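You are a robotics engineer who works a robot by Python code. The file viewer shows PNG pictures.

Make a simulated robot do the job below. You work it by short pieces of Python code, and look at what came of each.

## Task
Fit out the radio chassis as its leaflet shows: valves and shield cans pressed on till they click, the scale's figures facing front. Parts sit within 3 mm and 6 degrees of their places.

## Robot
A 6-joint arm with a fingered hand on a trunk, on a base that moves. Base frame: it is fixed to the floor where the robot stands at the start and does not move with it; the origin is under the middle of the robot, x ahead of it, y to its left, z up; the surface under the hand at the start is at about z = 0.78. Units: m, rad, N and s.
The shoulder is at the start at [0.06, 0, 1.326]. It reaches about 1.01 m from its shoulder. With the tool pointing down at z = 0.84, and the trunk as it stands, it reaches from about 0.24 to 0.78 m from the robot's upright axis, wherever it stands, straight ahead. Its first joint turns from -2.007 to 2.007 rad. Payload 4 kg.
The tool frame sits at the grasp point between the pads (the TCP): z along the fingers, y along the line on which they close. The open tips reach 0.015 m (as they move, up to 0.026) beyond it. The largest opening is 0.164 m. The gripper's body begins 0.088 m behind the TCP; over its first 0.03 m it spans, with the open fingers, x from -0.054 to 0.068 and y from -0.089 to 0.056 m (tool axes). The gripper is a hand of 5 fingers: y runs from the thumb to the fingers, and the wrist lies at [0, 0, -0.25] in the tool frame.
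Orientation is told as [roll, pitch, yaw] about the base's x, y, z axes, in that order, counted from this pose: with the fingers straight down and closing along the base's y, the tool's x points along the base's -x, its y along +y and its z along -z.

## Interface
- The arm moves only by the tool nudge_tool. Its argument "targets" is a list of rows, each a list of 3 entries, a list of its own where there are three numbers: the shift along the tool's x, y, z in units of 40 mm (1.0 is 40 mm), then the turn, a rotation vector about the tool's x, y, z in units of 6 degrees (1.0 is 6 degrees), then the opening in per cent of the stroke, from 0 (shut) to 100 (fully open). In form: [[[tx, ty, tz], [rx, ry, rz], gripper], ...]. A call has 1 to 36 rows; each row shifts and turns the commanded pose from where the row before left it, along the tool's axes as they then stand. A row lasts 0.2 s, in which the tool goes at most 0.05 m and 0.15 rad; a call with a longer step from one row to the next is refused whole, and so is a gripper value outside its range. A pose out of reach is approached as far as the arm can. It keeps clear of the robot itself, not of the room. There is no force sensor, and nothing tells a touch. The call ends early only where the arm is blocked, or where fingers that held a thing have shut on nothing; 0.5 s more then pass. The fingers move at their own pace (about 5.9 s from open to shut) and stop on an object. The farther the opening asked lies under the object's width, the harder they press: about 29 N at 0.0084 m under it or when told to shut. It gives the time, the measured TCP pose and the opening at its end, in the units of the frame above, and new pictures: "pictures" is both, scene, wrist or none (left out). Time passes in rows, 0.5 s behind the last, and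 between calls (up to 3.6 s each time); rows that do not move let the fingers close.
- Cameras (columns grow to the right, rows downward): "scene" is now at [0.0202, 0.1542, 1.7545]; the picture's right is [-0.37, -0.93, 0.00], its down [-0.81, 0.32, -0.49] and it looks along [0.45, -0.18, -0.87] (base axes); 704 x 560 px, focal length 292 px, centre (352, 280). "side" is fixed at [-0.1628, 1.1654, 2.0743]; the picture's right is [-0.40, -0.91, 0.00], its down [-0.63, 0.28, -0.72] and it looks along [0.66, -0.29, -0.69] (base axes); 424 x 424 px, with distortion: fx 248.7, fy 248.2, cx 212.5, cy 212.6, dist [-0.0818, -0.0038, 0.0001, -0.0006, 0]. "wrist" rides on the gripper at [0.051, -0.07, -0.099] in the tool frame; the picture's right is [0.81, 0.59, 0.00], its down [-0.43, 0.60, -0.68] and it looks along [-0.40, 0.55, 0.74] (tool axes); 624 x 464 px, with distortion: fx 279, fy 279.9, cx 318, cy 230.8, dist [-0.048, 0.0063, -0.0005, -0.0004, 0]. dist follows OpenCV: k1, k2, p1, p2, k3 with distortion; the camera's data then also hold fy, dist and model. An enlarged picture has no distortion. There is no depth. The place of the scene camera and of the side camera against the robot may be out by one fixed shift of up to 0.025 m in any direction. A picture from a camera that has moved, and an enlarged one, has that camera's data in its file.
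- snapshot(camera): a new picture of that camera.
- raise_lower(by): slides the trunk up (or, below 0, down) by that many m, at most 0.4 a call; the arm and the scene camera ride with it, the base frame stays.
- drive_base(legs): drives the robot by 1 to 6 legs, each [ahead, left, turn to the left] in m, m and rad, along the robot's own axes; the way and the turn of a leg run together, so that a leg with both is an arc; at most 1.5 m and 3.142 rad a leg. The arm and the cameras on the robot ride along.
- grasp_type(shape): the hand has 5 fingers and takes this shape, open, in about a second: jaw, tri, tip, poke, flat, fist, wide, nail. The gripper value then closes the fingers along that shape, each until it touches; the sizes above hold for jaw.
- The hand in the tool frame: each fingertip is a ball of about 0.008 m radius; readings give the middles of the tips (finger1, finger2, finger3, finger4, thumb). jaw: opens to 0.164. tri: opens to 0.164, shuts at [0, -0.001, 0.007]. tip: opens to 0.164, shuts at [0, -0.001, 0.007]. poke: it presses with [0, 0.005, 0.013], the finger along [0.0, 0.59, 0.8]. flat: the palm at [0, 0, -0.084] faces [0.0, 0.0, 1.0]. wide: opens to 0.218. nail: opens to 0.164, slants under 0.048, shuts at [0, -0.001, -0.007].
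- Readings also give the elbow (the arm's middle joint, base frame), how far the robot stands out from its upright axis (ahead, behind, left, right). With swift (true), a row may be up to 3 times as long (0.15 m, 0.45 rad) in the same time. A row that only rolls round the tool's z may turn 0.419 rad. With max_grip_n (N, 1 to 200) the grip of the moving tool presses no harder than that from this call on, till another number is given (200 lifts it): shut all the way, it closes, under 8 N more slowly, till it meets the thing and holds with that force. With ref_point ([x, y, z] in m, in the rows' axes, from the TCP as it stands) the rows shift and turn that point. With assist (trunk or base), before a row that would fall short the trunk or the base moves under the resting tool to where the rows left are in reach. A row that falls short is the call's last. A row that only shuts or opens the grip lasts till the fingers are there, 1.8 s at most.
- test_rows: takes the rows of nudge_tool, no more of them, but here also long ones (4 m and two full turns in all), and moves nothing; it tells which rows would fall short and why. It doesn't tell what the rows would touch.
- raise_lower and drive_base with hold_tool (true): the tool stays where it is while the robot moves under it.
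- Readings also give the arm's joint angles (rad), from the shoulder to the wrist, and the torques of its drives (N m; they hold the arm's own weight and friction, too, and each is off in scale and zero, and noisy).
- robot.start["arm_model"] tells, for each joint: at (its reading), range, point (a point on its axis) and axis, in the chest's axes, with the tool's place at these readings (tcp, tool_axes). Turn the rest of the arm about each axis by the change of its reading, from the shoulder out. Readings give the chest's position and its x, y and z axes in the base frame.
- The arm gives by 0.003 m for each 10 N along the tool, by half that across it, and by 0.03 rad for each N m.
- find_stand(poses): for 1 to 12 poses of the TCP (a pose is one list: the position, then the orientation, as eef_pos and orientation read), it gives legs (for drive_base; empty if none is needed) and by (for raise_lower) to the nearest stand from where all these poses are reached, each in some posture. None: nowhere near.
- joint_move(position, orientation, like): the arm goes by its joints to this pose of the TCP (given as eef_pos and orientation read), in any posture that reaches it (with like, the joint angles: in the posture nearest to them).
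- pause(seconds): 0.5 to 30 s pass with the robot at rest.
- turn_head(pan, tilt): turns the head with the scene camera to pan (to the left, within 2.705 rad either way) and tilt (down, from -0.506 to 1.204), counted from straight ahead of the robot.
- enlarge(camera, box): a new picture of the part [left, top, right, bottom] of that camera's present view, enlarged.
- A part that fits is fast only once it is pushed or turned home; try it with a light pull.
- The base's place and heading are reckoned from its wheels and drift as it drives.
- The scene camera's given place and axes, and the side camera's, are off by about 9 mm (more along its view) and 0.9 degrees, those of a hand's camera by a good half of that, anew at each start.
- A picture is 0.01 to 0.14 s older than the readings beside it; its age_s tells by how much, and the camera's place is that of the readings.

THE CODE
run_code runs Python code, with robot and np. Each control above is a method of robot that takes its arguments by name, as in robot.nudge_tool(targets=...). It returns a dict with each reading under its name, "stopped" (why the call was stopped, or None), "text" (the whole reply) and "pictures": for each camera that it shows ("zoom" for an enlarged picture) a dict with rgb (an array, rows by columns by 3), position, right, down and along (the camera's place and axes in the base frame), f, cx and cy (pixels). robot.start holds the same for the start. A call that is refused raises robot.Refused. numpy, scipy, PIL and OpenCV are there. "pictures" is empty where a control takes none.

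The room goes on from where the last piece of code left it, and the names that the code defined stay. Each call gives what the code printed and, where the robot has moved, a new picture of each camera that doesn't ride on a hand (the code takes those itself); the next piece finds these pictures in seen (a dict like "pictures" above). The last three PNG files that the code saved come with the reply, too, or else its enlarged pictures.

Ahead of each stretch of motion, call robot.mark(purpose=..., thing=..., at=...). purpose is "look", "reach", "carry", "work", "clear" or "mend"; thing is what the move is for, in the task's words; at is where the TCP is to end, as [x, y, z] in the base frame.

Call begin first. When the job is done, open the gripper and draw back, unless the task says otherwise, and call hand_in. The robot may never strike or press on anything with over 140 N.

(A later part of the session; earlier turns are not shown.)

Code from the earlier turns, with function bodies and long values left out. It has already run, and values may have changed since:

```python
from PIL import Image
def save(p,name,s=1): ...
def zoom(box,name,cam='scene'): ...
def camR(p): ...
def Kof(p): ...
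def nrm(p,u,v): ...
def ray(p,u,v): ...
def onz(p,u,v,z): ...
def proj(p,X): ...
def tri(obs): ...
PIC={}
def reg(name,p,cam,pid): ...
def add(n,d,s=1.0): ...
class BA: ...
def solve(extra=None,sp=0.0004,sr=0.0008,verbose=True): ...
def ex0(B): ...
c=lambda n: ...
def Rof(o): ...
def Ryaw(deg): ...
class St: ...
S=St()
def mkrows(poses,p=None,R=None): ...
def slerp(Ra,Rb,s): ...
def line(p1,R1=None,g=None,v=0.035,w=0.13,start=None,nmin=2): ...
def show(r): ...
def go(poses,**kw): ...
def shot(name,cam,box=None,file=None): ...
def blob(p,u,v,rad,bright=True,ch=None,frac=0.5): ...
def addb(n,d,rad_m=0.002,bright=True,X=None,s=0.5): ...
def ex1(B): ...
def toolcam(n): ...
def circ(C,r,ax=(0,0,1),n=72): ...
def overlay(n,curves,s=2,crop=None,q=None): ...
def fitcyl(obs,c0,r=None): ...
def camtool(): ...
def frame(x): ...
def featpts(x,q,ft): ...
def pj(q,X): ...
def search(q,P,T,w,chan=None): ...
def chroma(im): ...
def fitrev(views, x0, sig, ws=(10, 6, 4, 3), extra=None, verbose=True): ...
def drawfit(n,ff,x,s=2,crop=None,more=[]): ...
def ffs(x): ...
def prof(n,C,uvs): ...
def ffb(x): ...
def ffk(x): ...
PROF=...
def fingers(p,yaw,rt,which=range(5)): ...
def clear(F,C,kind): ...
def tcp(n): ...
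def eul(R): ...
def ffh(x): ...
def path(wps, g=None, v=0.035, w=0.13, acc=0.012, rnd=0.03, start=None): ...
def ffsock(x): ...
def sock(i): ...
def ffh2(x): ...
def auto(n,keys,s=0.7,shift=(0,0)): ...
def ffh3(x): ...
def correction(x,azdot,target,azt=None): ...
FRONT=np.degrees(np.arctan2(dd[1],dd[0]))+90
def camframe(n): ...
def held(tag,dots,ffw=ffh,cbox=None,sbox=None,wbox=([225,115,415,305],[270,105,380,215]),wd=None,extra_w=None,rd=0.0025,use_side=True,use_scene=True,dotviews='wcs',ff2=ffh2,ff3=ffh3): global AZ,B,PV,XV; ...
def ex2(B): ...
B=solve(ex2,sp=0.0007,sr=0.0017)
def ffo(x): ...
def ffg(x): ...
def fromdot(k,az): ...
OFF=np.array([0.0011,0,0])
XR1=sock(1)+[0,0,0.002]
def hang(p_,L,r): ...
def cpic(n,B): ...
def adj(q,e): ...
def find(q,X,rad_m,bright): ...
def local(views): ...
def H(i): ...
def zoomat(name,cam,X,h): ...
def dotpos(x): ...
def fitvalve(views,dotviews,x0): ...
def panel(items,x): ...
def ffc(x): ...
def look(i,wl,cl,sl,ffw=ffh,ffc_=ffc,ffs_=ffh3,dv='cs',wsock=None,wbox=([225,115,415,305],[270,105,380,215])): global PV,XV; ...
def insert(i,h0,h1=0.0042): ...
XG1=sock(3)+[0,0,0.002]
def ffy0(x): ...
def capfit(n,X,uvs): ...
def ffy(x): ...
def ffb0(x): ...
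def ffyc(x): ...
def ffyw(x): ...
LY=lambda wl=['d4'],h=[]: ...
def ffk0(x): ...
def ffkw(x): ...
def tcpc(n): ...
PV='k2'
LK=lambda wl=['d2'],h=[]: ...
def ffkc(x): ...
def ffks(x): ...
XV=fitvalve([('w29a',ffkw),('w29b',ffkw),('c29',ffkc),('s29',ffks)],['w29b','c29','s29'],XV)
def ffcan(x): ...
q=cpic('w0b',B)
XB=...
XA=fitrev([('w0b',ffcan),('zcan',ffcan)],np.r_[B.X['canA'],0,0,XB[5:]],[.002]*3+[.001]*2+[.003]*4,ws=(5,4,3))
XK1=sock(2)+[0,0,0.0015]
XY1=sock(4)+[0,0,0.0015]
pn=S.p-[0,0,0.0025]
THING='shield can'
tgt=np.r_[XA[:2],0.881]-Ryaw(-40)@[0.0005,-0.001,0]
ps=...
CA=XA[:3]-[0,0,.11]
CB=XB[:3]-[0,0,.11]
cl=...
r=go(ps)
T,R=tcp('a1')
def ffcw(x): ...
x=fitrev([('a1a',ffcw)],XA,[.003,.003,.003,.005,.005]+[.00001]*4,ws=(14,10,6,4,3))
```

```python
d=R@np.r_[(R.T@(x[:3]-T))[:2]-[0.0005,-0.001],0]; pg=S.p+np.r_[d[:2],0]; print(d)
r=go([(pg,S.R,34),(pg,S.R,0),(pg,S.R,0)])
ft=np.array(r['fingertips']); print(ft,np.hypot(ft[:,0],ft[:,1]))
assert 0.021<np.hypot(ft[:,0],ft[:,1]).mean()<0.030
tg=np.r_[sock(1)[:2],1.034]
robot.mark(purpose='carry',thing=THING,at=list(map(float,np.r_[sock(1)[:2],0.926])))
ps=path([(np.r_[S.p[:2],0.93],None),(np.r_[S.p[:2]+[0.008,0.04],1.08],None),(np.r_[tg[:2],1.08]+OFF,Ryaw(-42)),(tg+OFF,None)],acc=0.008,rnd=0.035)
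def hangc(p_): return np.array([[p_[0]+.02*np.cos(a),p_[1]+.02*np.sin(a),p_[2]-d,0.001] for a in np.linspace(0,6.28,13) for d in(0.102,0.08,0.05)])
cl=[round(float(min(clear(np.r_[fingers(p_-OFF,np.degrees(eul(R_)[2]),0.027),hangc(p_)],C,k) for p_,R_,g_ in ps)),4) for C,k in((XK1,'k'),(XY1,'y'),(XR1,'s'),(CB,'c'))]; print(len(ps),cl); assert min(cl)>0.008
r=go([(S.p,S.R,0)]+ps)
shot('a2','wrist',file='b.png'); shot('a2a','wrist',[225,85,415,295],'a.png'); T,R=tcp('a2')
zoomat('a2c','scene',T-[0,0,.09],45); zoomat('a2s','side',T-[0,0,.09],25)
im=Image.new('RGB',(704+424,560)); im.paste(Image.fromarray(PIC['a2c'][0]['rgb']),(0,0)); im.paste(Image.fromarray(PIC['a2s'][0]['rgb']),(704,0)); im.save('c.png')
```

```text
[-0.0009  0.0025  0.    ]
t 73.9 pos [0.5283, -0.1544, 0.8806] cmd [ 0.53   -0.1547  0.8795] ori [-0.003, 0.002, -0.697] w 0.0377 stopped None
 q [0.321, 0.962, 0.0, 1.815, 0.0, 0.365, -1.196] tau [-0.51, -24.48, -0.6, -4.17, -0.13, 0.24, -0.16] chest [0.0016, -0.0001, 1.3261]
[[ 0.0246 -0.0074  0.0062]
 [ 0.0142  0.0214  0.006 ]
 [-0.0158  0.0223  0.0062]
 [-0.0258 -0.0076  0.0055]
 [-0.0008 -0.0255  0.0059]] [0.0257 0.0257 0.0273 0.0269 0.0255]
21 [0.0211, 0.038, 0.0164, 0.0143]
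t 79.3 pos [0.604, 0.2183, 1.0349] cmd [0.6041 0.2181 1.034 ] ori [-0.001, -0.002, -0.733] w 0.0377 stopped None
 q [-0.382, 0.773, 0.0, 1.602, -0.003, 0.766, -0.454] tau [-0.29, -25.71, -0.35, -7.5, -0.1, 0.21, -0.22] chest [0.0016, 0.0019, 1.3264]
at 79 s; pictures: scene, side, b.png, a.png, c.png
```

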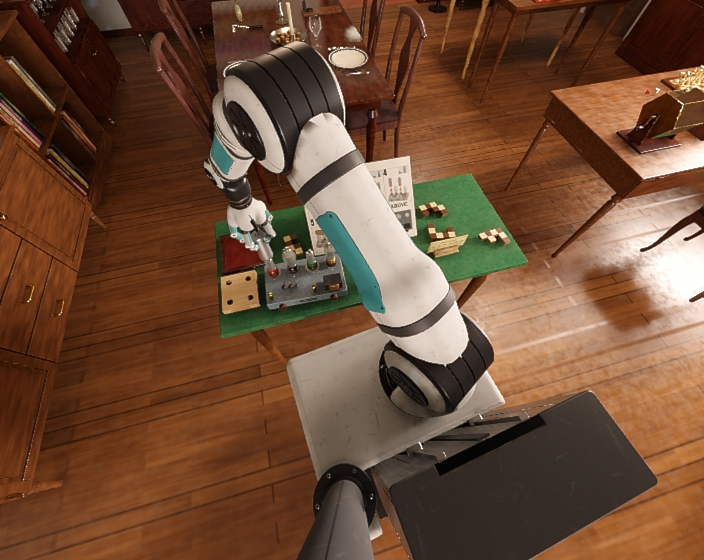

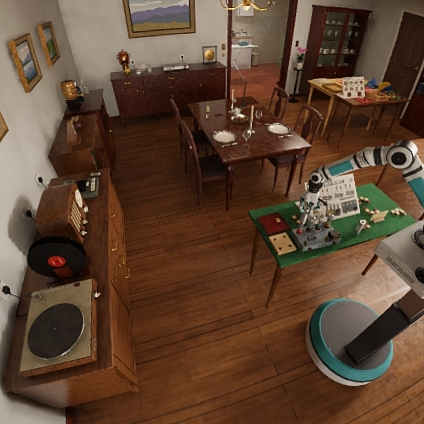

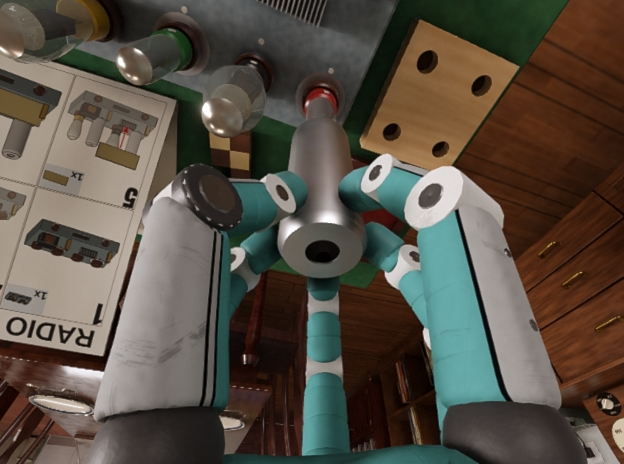

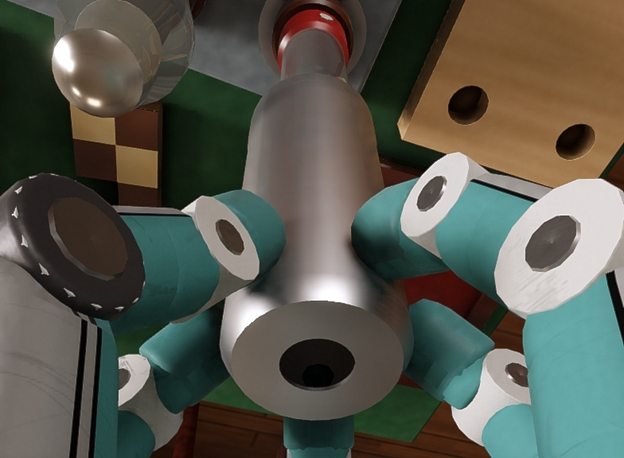

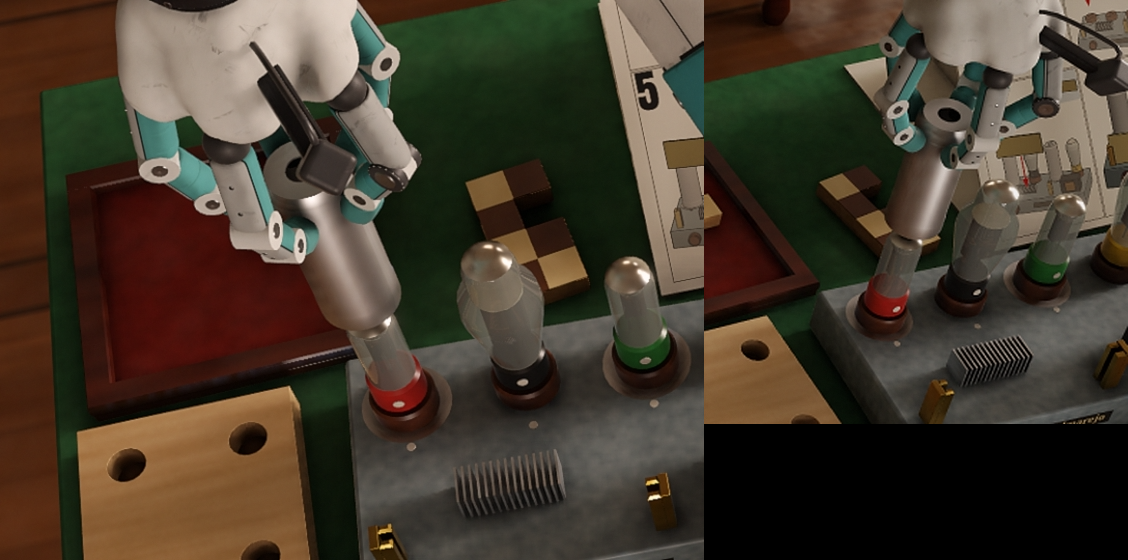

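```python
LC=0.110
def cw(x): return [('c',.0078,LC,-180,174),('c',.018,LC,-180,174),('c',.0209,0,-70,70),('l',.0209,.003,.0209,.045,1),('l',.0209,.003,.0209,.045,-1)]
def cwb(x): return cw(x)[2:]
def cc_(x): return [('c',.0209,0,-70,70),('l',.0209,.005,.0209,.05,1),('l',.0209,.005,.0209,.05,-1)]
def cs(x): return cc_(x)+[('c',.0078,LC,-180,174)]
def lookcan(i,wd,od,x0=None,ws=(8,6,4,3,3),cs_=cs):
    global XV,PV
    t=str(S.pid); wa,wb,wc,cn,sn='w%sa'%t,'w%sb'%t,'w%sc'%t,'c'+t,'s'+t
    shot(wa,'wrist',[225,85,415,295]); shot(wb,'wrist',[260,65,380,185])
    v=[(wb,['d%d'%i])]
    if wd: zoomat(wc,'wrist',np.mean([B.X[k] for k in wd],0),60); v.append((wc,wd))
    local(v)
    if x0 is None:
        o0,Q0=camframe(PV); o1,Q1=camframe(wa); dR=Q1@Q0.T; C=o1+dR@(XV[:3]-o0); A=dR@frame(XV)[1][:,2]; x=np.r_[C,-A[1],A[0]]
    else: x=fitrev([(wa,cw)],x0,[.003,.003,.001,.05,.05],ws=(20,14,10,6),verbose=False)
    M=(x[:3]+[0,0,.11]+B.X['d%d'%i])/2
    zoomat(cn,'scene',M,36); zoomat(sn,'side',M,20); local([(cn,od)]); local([(sn,od)])
    y=fitrev([(wa,cw),(wb,cwb),(cn,cc_),(sn,cs_)],x,[.003,.003,.003,.05,.05],ws=ws)
    print('moved in hand',y-x,'\nERR',y[:3]-np.r_[sock(i)[:2],B.X['d1'][2]],'tilt',y[3:5])
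    panel([(wa,cw,1,None),(wb,cwb,1,None),(cn,cs,1,[40,0,664,560]),(sn,cs,2,[56,67,368,357])],y)
    XV=y; PV=wa; return y
x=lookcan(1,['d2','d3'],['d1','d2'],x0=np.r_[S.p-OFF-[0,0,0.1],0,0])
```

```text
local ('wrist', 36) [-0.0002  0.0007 -0.0013  0.0011  0.0003  0.0002] {'d1': 0.3, 'd2': 0.1, 'd3': 0.4}
local ('scene', 36) [ 0.      0.     -0.      0.0001 -0.      0.    ] {'d1': 0.0, 'd2': 0.1}
local ('side', 36) [ 0.      0.     -0.      0.     -0.      0.0001] {'d1': 0.5, 'd2': 0.5}
fit [ 0.6038  0.2173  0.9342 -0.0019  0.0055] 
 sd [0.0001 0.0001 0.0001 0.0007 0.0008] 
 res [(59, 0.51), (59, 0.23), (22, 0.27), (8, 0.47), (8, 0.51), (23, 0.26), (8, 0.26), (8, 0.76), (23, 0.5), (8, 0.28), (8, 0.53), (22, 0.47), (8, 0.26), (8, 0.64), (59, 0.5)]
moved in hand [ 0.0002  0.0001 -0.0002 -0.      0.0006] 
ERR [ 0.0008 -0.0007  0.1092] tilt [-0.0019  0.0055]
at 79 s; pictures: a.png
```

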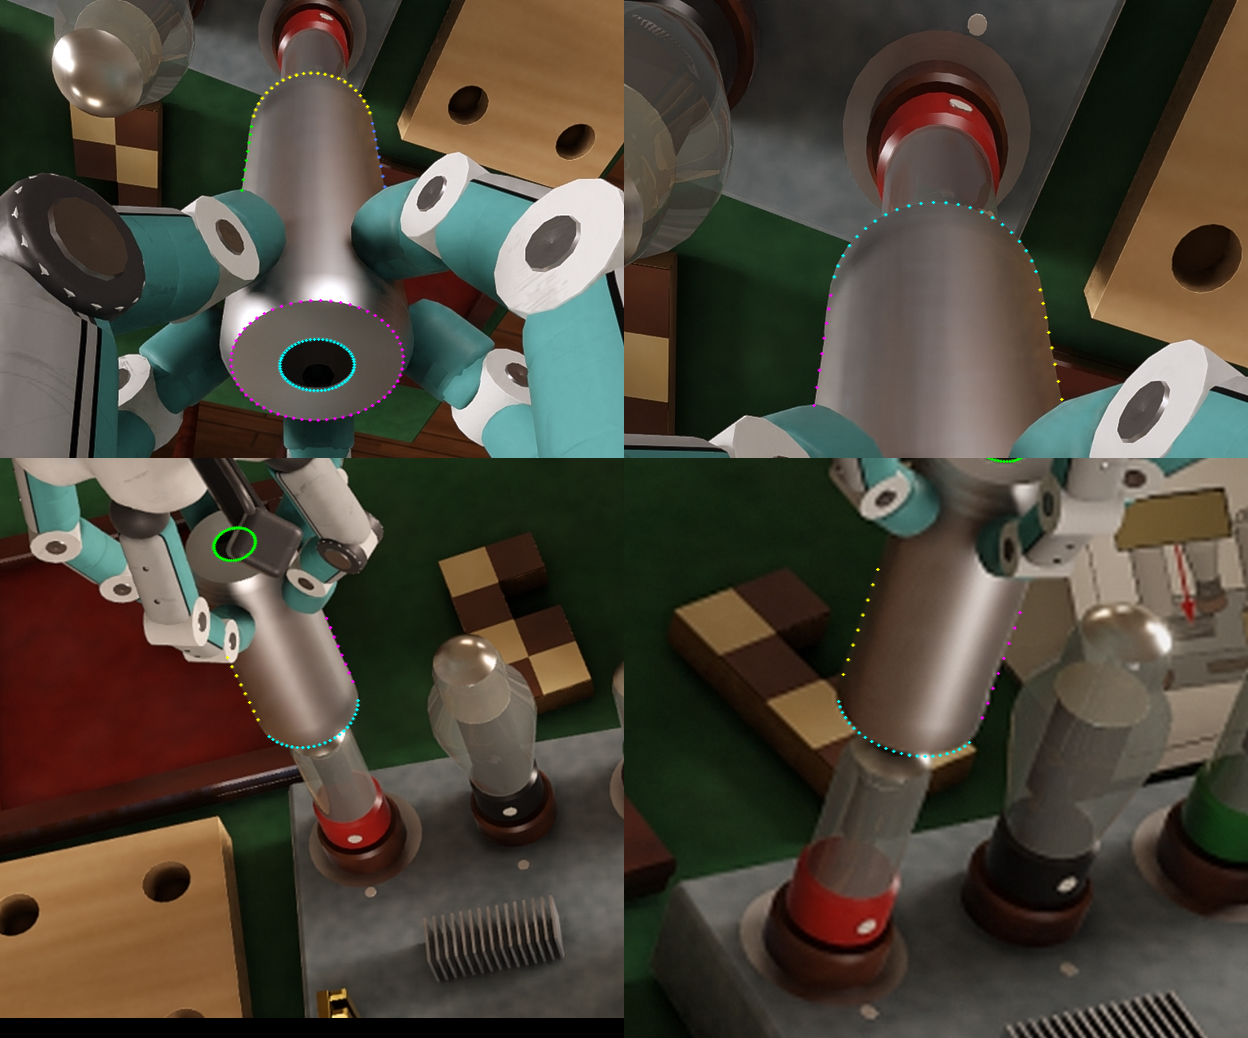

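```python
def cantgt(i,h): return np.r_[sock(i)[:2]+[0,0.0003],B.X['d1'][2]+h]
pa,Ra=correction(XV,FRONT,cantgt(1,0.102)); pb=pa-[0,0,0.102-0.021]
r=go(path([(pa,Ra),(pb,None)],v=0.014,acc=0.005,rnd=0.003))
x=lookcan(1,['d2'],['d1','d2'])
```

```text
t 81.6 pos [0.6027, 0.2178, 0.9476] cmd [0.6027 0.2189 0.9458] ori [0.004, 0.001, -0.733] w 0.038 stopped None
 q [-0.379, 0.946, 0.0, 1.559, 0.005, 0.634, -0.464] tau [-0.48, -26.0, -0.33, -6.48, -0.12, 0.16, -0.16] chest [0.0018, 0.002, 1.3264]
local ('wrist', 37) [-0.0002  0.0006 -0.0006  0.0007  0.0002 -0.0007] {'d1': 0.6, 'd2': 0.7}
local ('scene', 37) [ 0.      0.      0.      0.     -0.0001  0.    ] {'d1': 0.2, 'd2': 0.2}
local ('side', 37) [-0.     -0.     -0.      0.      0.0001 -0.    ] {'d1': 0.3, 'd2': 0.3}
fit [ 0.6028  0.2178  0.8468  0.0067 -0.0011] 
 sd [0.0001 0.0001 0.0001 0.0006 0.0008] 
 res [(57, 0.27), (59, 0.24), (22, 0.28), (8, 0.89), (8, 0.62), (23, 0.29), (7, 0.98), (8, 0.75), (23, 0.73), (8, 0.25), (8, 0.62), (23, 0.25), (8, 0.52), (8, 0.24), (59, 0.49)]
moved in hand [ 0.0001  0.      0.0002  0.0019 -0.0034] 
ERR [-0.0001 -0.0003  0.0218] tilt [ 0.0067 -0.0011]
at 82 s; pictures: scene, side, a.png
```

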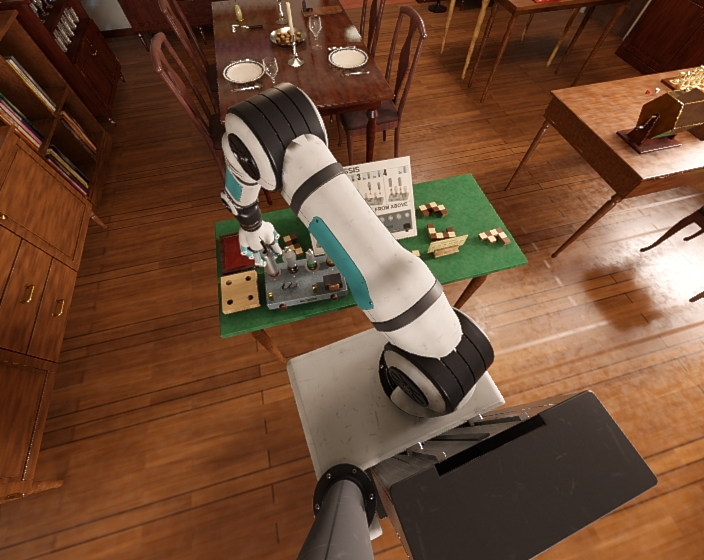

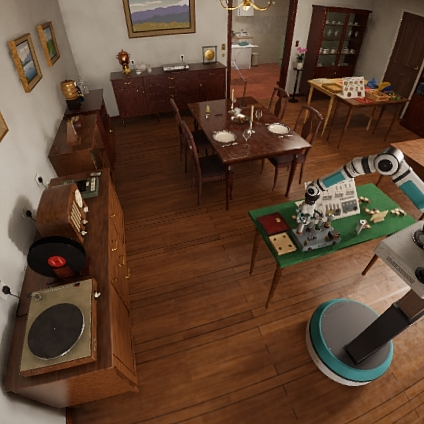

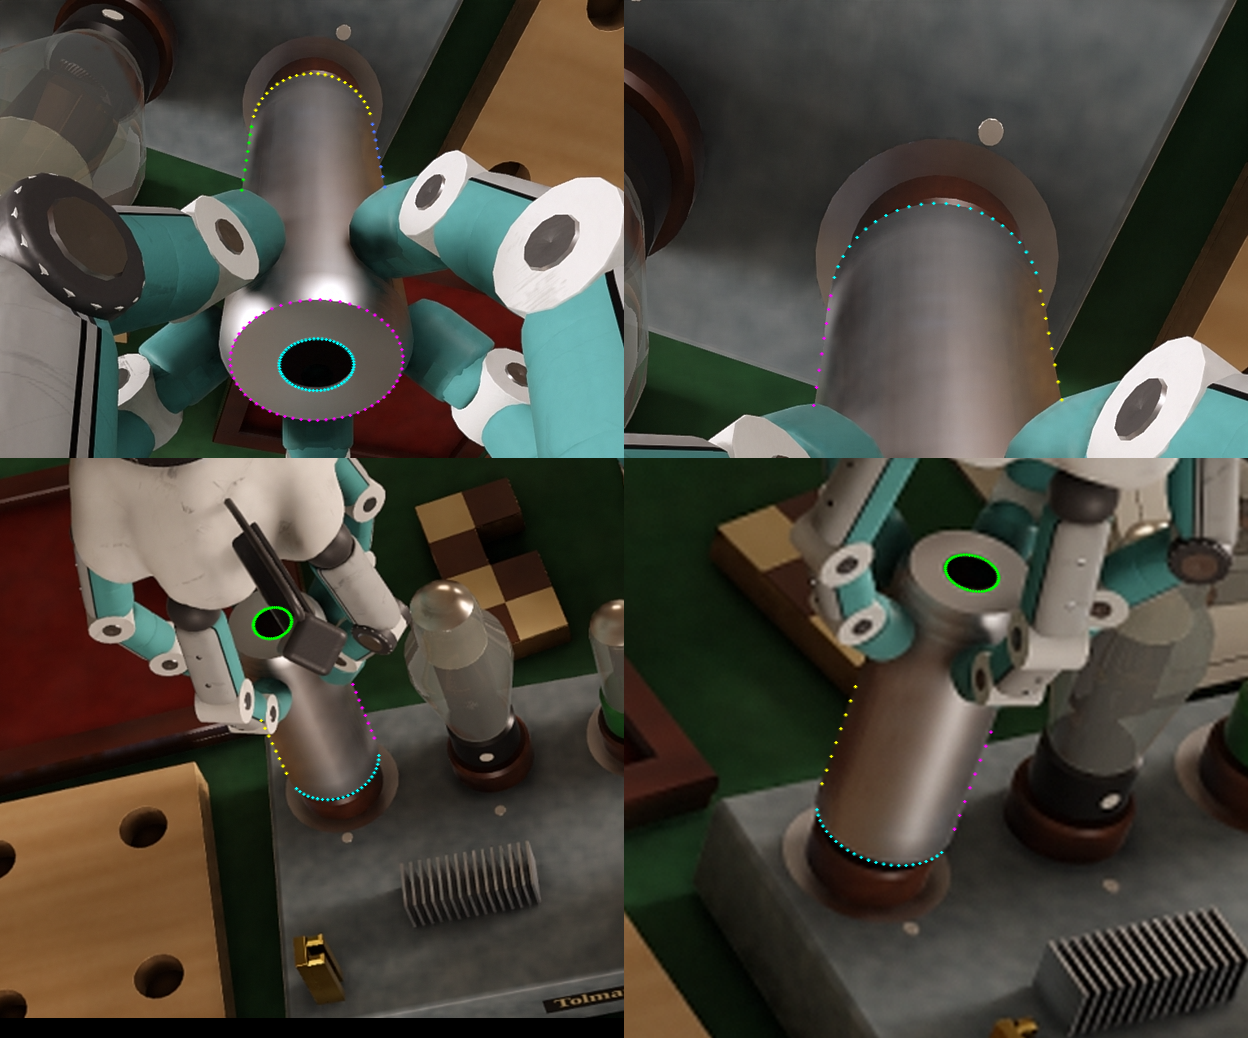

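```python
def slide(i):
    xx=XV.copy(); xx[3:5]*=0.6
    pa,Ra=correction(xx,FRONT,cantgt(i,0.019))
    robot.mark(purpose='work',thing=THING,at=list(map(float,pa-[0,0,0.019])))
    return go([(pa-[0,0,d],Ra,0) for d in(0,0.003,0.006,0.009,0.012,0.0145,0.016)])
r=slide(1)
x=lookcan(1,['d2'],['d1','d2'])
```

```text
t 83.5 pos [0.601, 0.2186, 0.9287] cmd [0.6029 0.2199 0.9269] ori [0.007, -0.008, -0.732] w 0.038 stopped None
 q [-0.384, 0.983, 0.0, 1.546, -0.005, 0.6, -0.452] tau [-0.01, -26.06, -0.31, -6.88, -0.07, 0.32, -0.17] chest [0.0017, 0.002, 1.3264]
local ('wrist', 38) [ 0.0006  0.0004 -0.0002  0.0005 -0.0004 -0.0005] {'d1': 0.5, 'd2': 0.4}
local ('scene', 38) [ 0.     -0.     -0.     -0.     -0.     -0.0001] {'d1': 0.4, 'd2': 0.4}
local ('side', 38) [-0.     -0.     -0.      0.      0.0001 -0.0001] {'d1': 0.5, 'd2': 0.6}
fit [ 0.6028  0.2179  0.8275  0.0041 -0.0098] 
 sd [0.0001 0.0001 0.0001 0.0006 0.0008] 
 res [(56, 0.26), (59, 0.25), (23, 0.27), (8, 0.63), (8, 0.63), (23, 0.27), (8, 0.88), (7, 1.5), (23, 0.48), (8, 0.25), (8, 0.37), (23, 0.49), (8, 0.38), (8, 0.12), (59, 0.26)]
moved in hand [-0.0001  0.0002  0.0002  0.0023 -0.0016] 
ERR [-0.0002 -0.0002  0.0025] tilt [ 0.0041 -0.0098]
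at 83 s; pictures: scene, side, a.png
```

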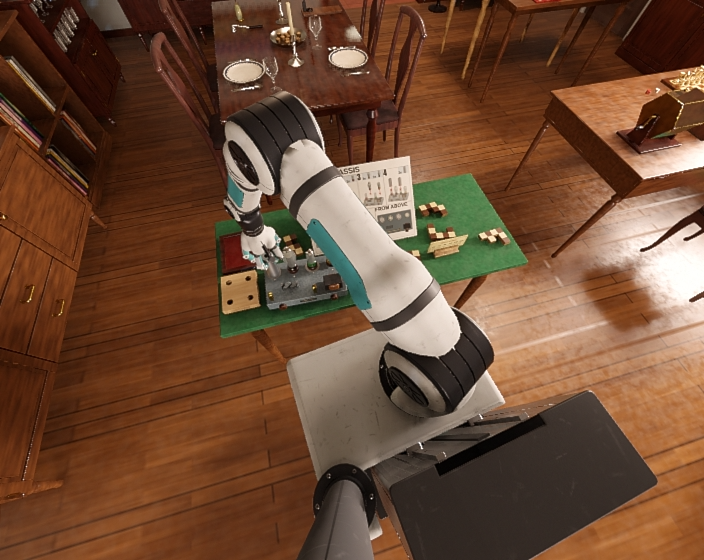

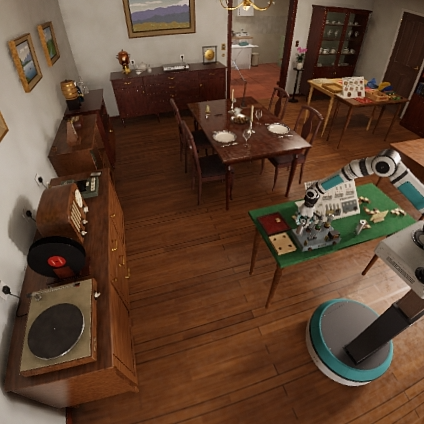

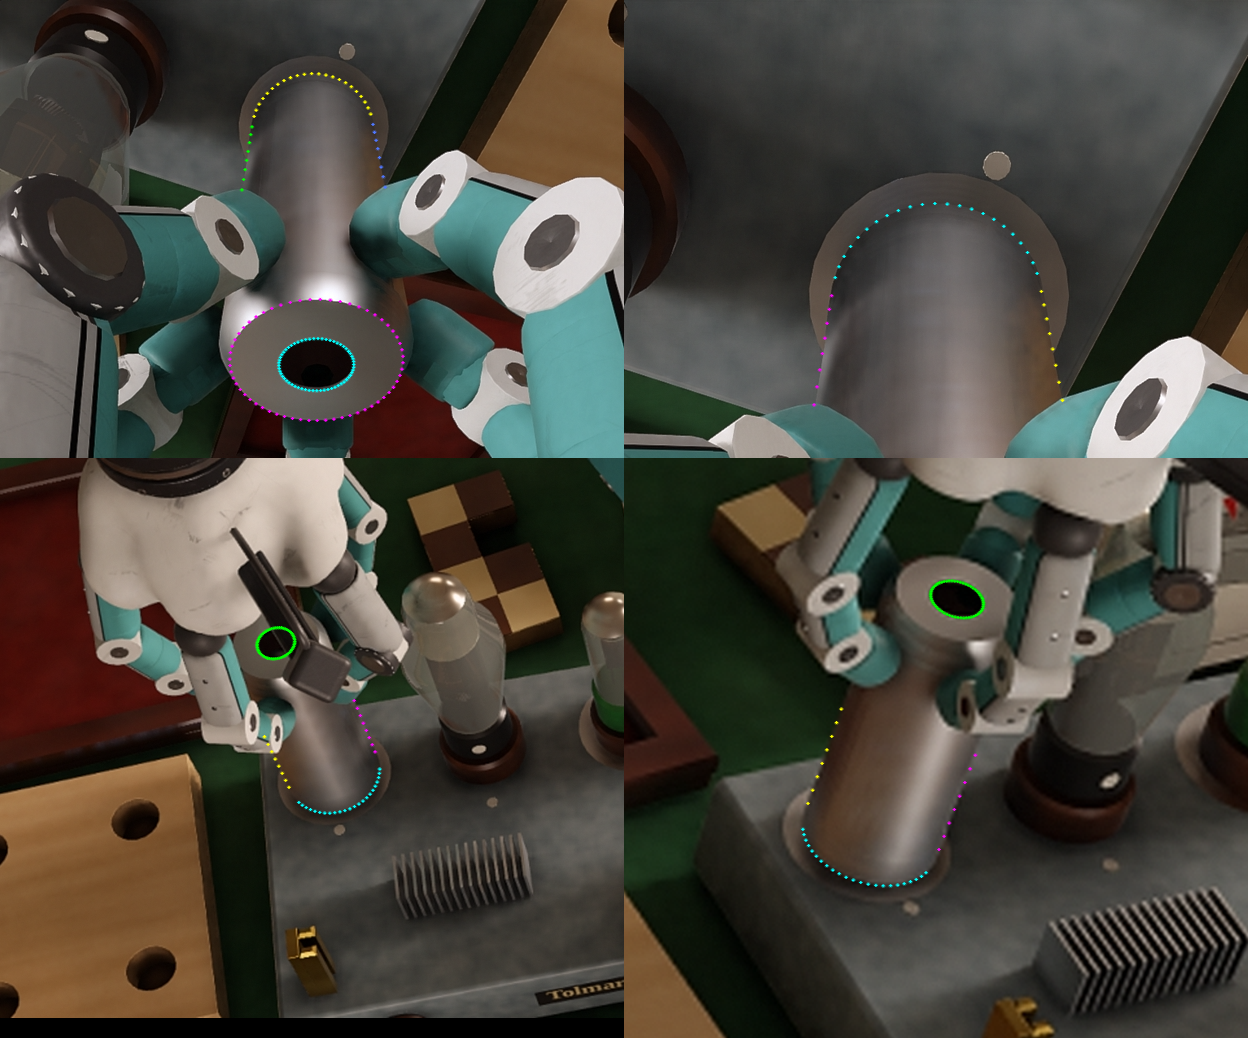

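```python
xx=XV.copy(); xx[3:5]*=0.6; pin,Rp=correction(xx,FRONT,XV[:3])
r=go([(pin-[0,0,d],Rp,0) for d in(0.002,0.005,0.008,0.011,0.0145)])
x=lookcan(1,['d2'],['d1','d2'])
```

```text
t 84.8 pos [0.6037, 0.2193, 0.924] cmd [0.6035 0.2201 0.9124] ori [-0.005, -0.002, -0.734] w 0.0389 stopped None
 q [-0.384, 1.012, 0.0, 1.508, -0.005, 0.625, -0.45] tau [0.02, -14.87, -0.27, -3.69, -0.38, -1.17, -0.11] chest [-0.0012, 0.0013, 1.3255]
local ('wrist', 39) [ 0.0013  0.0005 -0.0002  0.0004 -0.0006 -0.0001] {'d1': 0.2, 'd2': 0.2}
local ('scene', 39) [ 0.      0.     -0.      0.0001 -0.0001  0.    ] {'d1': 0.3, 'd2': 0.3}
local ('side', 39) [-0.     -0.     -0.      0.      0.0001  0.    ] {'d1': 0.8, 'd2': 0.8}
fit [ 0.6031  0.2184  0.8239 -0.0013 -0.    ] 
 sd [0.0001 0.0001 0.0001 0.0006 0.0008] 
 res [(58, 0.5), (59, 0.24), (23, 0.49), (7, 0.01), (8, 0.61), (23, 0.73), (8, 0.49), (8, 0.13), (23, 1.25), (8, 0.25), (8, 0.49), (23, 1.25), (8, 0.25), (8, 0.25), (59, 0.26)]
moved in hand [-0.0001 -0.0003  0.0008 -0.0022 -0.0006] 
ERR [ 0.0002  0.0003 -0.001 ] tilt [-0.0013 -0.    ]
at 85 s; pictures: scene, side, a.png
```

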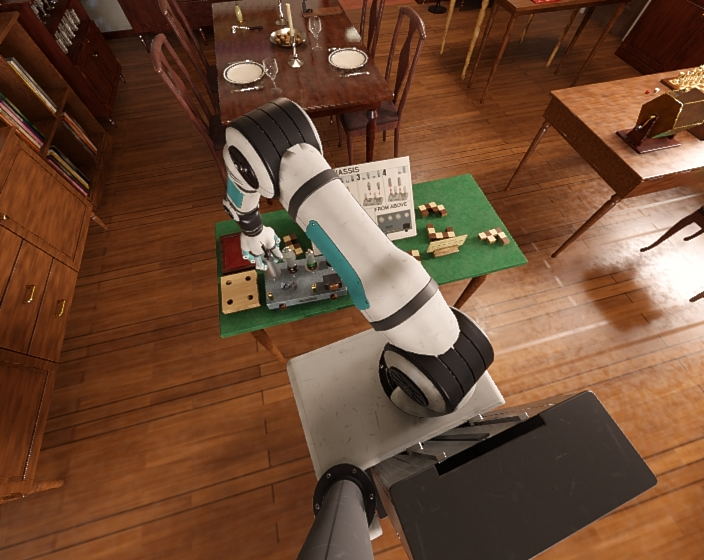

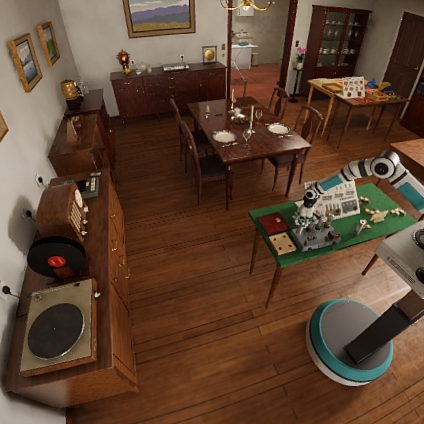

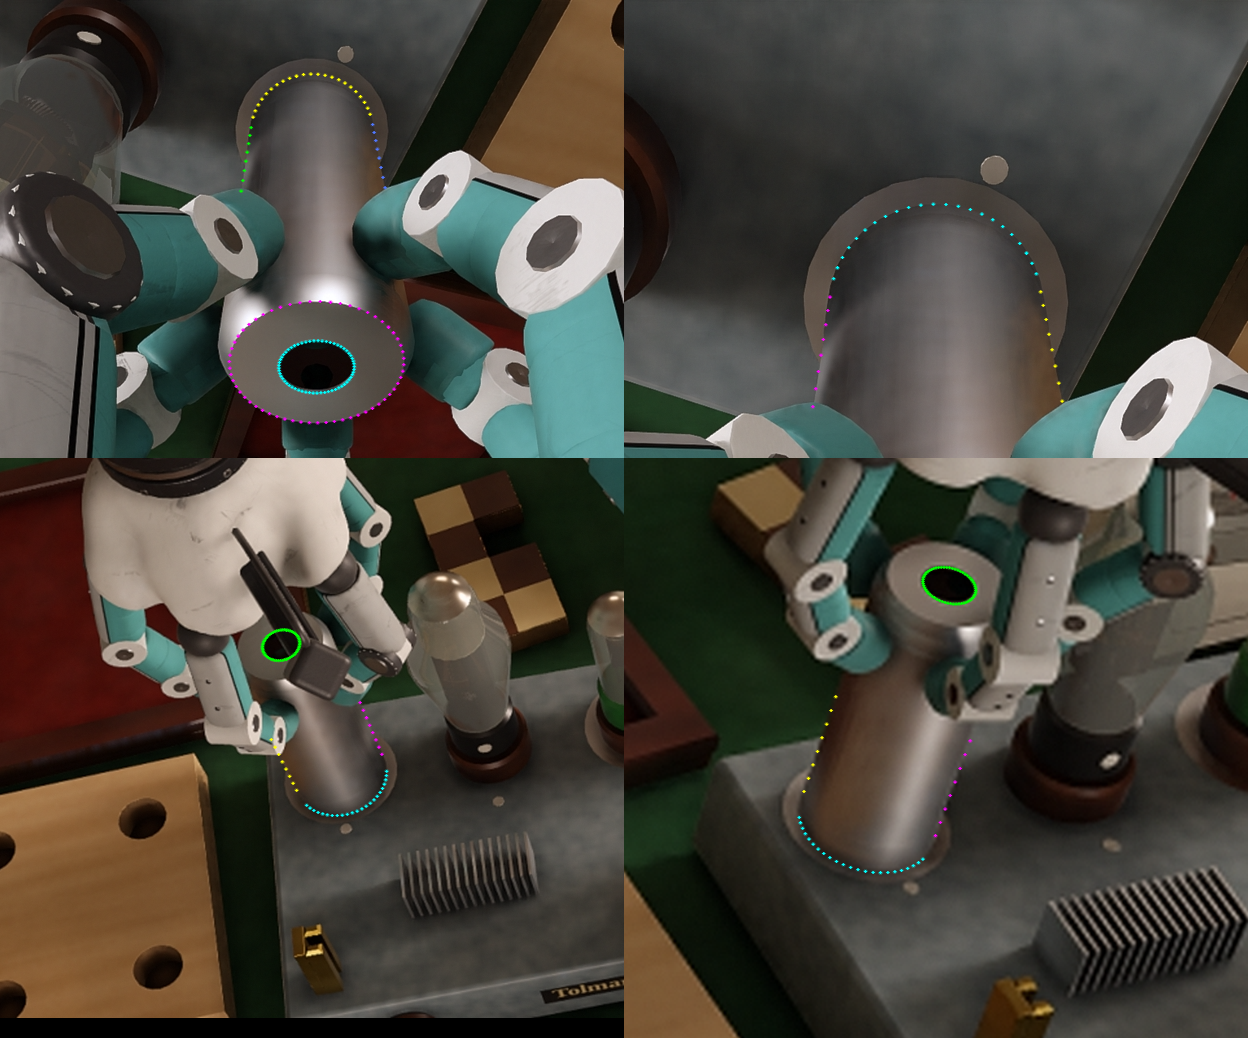

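```python
r=go([(pin-[0,0,d],Rp,0) for d in(0.010,0.006,0.003,0.0012)])
x=lookcan(1,['d2'],['d1','d2'])
```

```text
t 85.7 pos [0.602, 0.2207, 0.9257] cmd [0.6035 0.2201 0.9257] ori [-0.008, 0.0, -0.734] w 0.0384 stopped None
 q [-0.384, 0.998, 0.0, 1.524, -0.003, 0.623, -0.45] tau [0.38, -28.49, -0.32, -6.47, -0.32, 0.47, -0.17] chest [0.0019, 0.0023, 1.326]
local ('wrist', 40) [-0.001  -0.0001 -0.0005  0.      0.0007 -0.0005] {'d1': 0.3, 'd2': 0.4}
local ('scene', 40) [ 0.  0. -0. -0.  0.  0.] {'d1': 0.3, 'd2': 0.3}
local ('side', 40) [-0.     -0.     -0.      0.      0.0001  0.    ] {'d1': 0.8, 'd2': 0.8}
fit [ 0.6031  0.2184  0.824  -0.0013 -0.0024] 
 sd [0.0001 0.0001 0.0001 0.0006 0.0008] 
 res [(59, 0.49), (59, 0.25), (23, 0.26), (7, 0.25), (8, 0.25), (23, 0.5), (7, 0.75), (8, 0.13), (23, 1.0), (8, 0.25), (8, 0.49), (23, 1.25), (8, 0.25), (8, 0.25), (59, 0.26)]
moved in hand [ 0.0008  0.0003 -0.001   0.0012 -0.0054] 
ERR [ 0.0002  0.0003 -0.001 ] tilt [-0.0013 -0.0024]
at 86 s; pictures: scene, side, a.png
```

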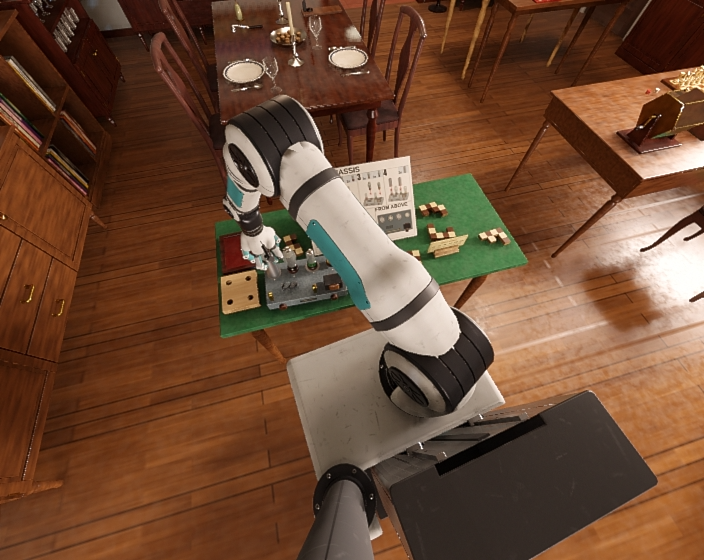

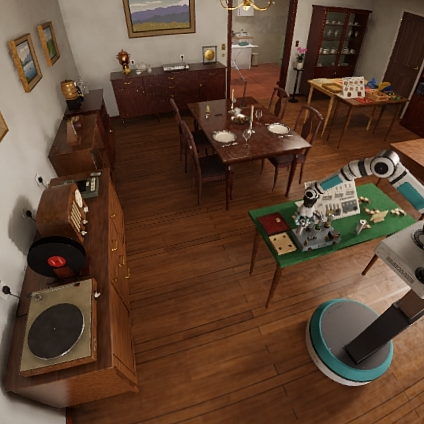

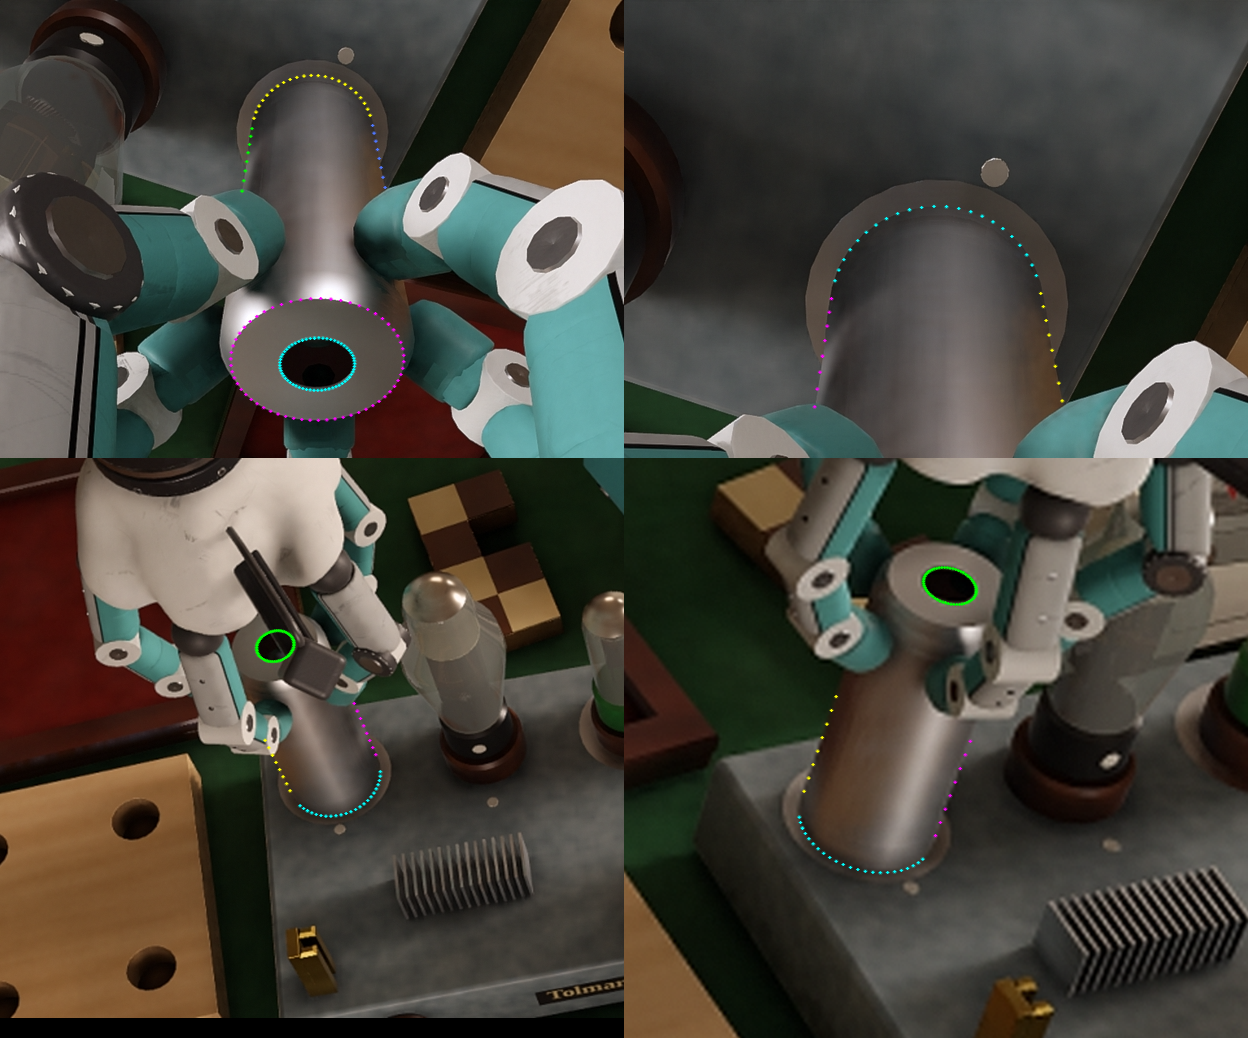

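```python
C1=XV[:3].copy()
robot.mark(purpose='clear',thing=THING,at=[float(S.p[0]),float(S.p[1]),0.995])
pn=S.p-[0,0,0.0025]
r=go([(pn,S.R,0),(pn,S.R,34)])
tgt=np.r_[XB[:2],0.8815]-Ryaw(-24)@[0.0005,-0.001,0]
robot.mark(purpose='reach',thing=THING,at=list(map(float,tgt)))
ps=path([(np.r_[S.p[:2],1.0],None),(np.r_[tgt[:2],0.96]+[0.0003,0.0015,0],Ryaw(-24)),(tgt+[0.0003,0.0015,-.001],None)],acc=0.008,rnd=0.03,g=lambda s:34 if s<0.08 else 36)
cl=[round(float(min(clear(fingers(p_-OFF,np.degrees(eul(R_)[2]),0.036),C,k) for p_,R_,g_ in ps)),4) for C,k in((XK1,'k'),(XY1,'y'),(C1,'c'),(CB,'c'))]; print(len(ps),cl)
assert r['grip_width']>0.052 and min(cl)>0.003
r=go(ps)
p=shot('b1','wrist',file='b.png'); p=shot('b1a','wrist',[225,100,415,300]); T,R=tcp('b1'); print(T)
x=fitrev([('b1a',ffcw)],XB,[.003,.003,.003,.005,.005]+[.00001]*4,ws=(14,10,6,4,3))
drawfit('b1a',ffcw,x,1).save('a.png'); print('can in tool',R.T@(x[:3]-T))
```

```text
t 87.2 pos [0.6017, 0.2202, 0.9253] cmd [0.6035 0.2201 0.9232] ori [-0.008, -0.002, -0.734] w 0.0579 stopped None
 q [-0.384, 1.0, 0.0, 1.524, -0.007, 0.621, -0.449] tau [-0.71, -26.62, -0.24, -6.38, -0.14, 0.28, -0.12] chest [0.0015, 0.002, 1.3264]
21 [0.0143, 0.0239, 0.0042, 0.004]
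t 92.3 pos [0.458, -0.1847, 0.882] cmd [ 0.4599 -0.1835  0.8805] ori [0.005, 0.001, -0.421] w 0.0604 stopped None
 q [0.438, 0.899, 0.0, 1.993, 0.014, 0.25, -1.602] tau [-0.94, -22.89, -0.33, -2.72, -0.08, 0.21, -0.13] chest [0.0013, 0.0005, 1.3262]
[ 0.4596 -0.186   0.8803]
fit [ 0.4584 -0.1853  0.8881 -0.0028 -0.0023  0.0078  0.018   0.0209  0.1101] 
 sd [0.0001 0.0001 0.0001 0.0013 0.0012 0.     0.     0.     0.    ] 
 res [(59, 0.46), (59, 0.19), (20, 0.25)]
can in tool [ 0.0014  0.0002 -0.0078]
at 92 s; pictures: scene, side, b.png, a.png
```

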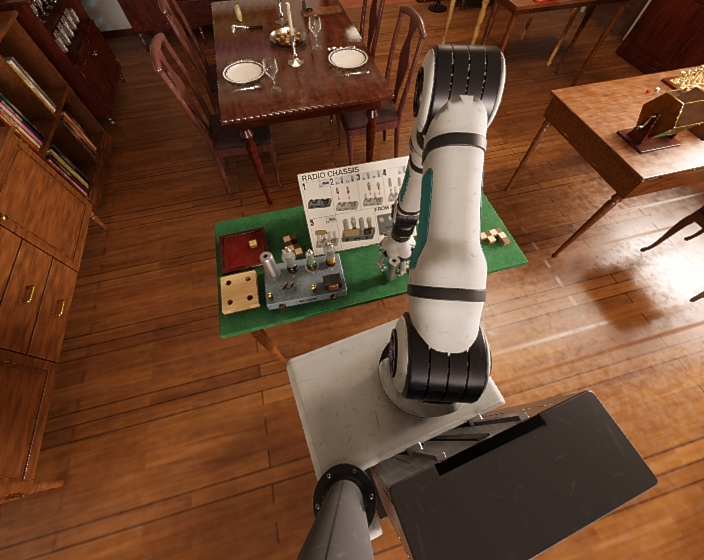

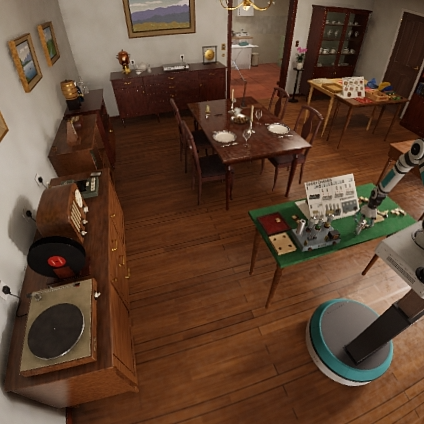

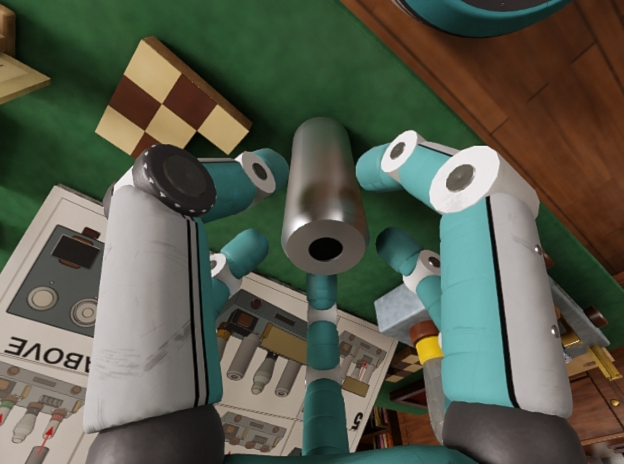

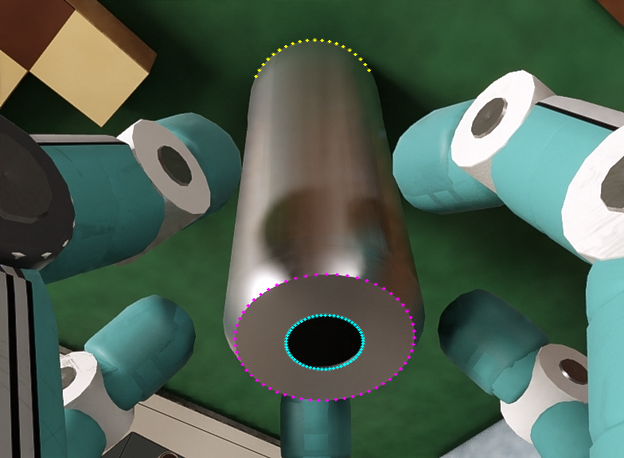

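```python
shot('b1s','wrist',[0,20,110,125],'c.png')
d=R@np.r_[(R.T@(x[:3]-T))[:2]-[0.0005,-0.001],0]; pg=S.p+np.r_[d[:2],0.001]; print(d)
r=go([(pg,S.R,34),(pg,S.R,0),(pg,S.R,0)])
ft=np.array(r['fingertips']); print(ft,np.hypot(ft[:,0],ft[:,1]))
assert 0.021<np.hypot(ft[:,0],ft[:,1]).mean()<0.030
tg=np.r_[sock(3)[:2],1.035]
robot.mark(purpose='carry',thing=THING,at=list(map(float,np.r_[sock(3)[:2],0.927])))
ps=path([(np.r_[S.p[:2],0.92],None),(np.r_[S.p[:2]+[0.035,0.08],1.068],None),(np.r_[tg[:2],1.068]+OFF,Ryaw(-23.5)),(tg+OFF,None)],acc=0.008,rnd=0.035)
cl=[round(float(min(clear(np.r_[fingers(p_-OFF,np.degrees(eul(R_)[2]),0.027),hangc(p_-[0,0,.002])],C,k) for p_,R_,g_ in ps)),4) for C,k in((XK1,'k'),(XY1,'y'),(XG1,'s'))]; print(len(ps),cl); assert min(cl)>0.008
r=go([(S.p,S.R,0)]+ps)
shot('b2','wrist',file='b.png')
x=lookcan(3,['d4'],['d2','d3','d4'],x0=np.r_[S.p-OFF-[0,0,0.1015],0,0])
```

```text
[-0.0003  0.0015  0.    ]
t 94.3 pos [0.4584, -0.1825, 0.8813] cmd [ 0.4596 -0.1821  0.8815] ori [0.005, 0.001, -0.421] w 0.0391 stopped None
 q [0.433, 0.897, 0.0, 1.998, 0.014, 0.248, -1.597] tau [-0.26, -22.36, -0.09, -3.17, -0.11, 0.25, -0.13] chest [0.0013, 0.0006, 1.3262]
[[ 0.0246 -0.008   0.0049]
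 [ 0.0149  0.0202  0.0053]
 [-0.0144  0.0201  0.0062]
 [-0.0251 -0.0086  0.0062]
 [ 0.0009 -0.0261  0.0067]] [0.0259 0.0251 0.0247 0.0265 0.0261]
17 [0.0301, 0.024, 0.0156]
t 98.9 pos [0.5801, 0.0792, 1.0359] cmd [0.5813 0.0797 1.035 ] ori [-0.003, 0.003, -0.411] w 0.0389 stopped None
 q [-0.148, 0.654, 0.0, 1.827, -0.003, 0.661, -1.007] tau [-0.41, -23.03, -0.22, -6.51, -0.1, 0.22, -0.19] chest [0.0024, 0.001, 1.3256]
local ('wrist', 44) [ 0.0002  0.0004  0.0005  0.0006 -0.0004 -0.0002] {'d3': 0.5, 'd4': 0.3}
local ('scene', 44) [ 0.      0.      0.      0.0001 -0.0001 -0.0001] {'d2': 0.2, 'd3': 0.7, 'd4': 0.7}
local ('side', 44) [ 0.0001  0.     -0.      0.0001 -0.0002  0.0003] {'d2': 1.2, 'd3': 1.0, 'd4': 0.4}
fit [ 0.5797  0.0761  0.933  -0.0054 -0.0045] 
 sd [0.0001 0.0001 0.0001 0.0007 0.0008] 
 res [(59, 0.26), (58, 0.25), (23, 0.25), (8, 0.25), (8, 0.5), (23, 0.28), (8, 0.5), (8, 0.5), (23, 0.99), (6, 0.75), (8, 1.0), (23, 1.01), (8, 0.75), (8, 1.0), (59, 1.27)]
moved in hand [ 0.      0.0001  0.0001  0.0013 -0.0002] 
ERR [-0.0005 -0.0036  0.1081] tilt [-0.0054 -0.0045]
at 99 s; pictures: scene, side, c.png, b.png, a.png
```

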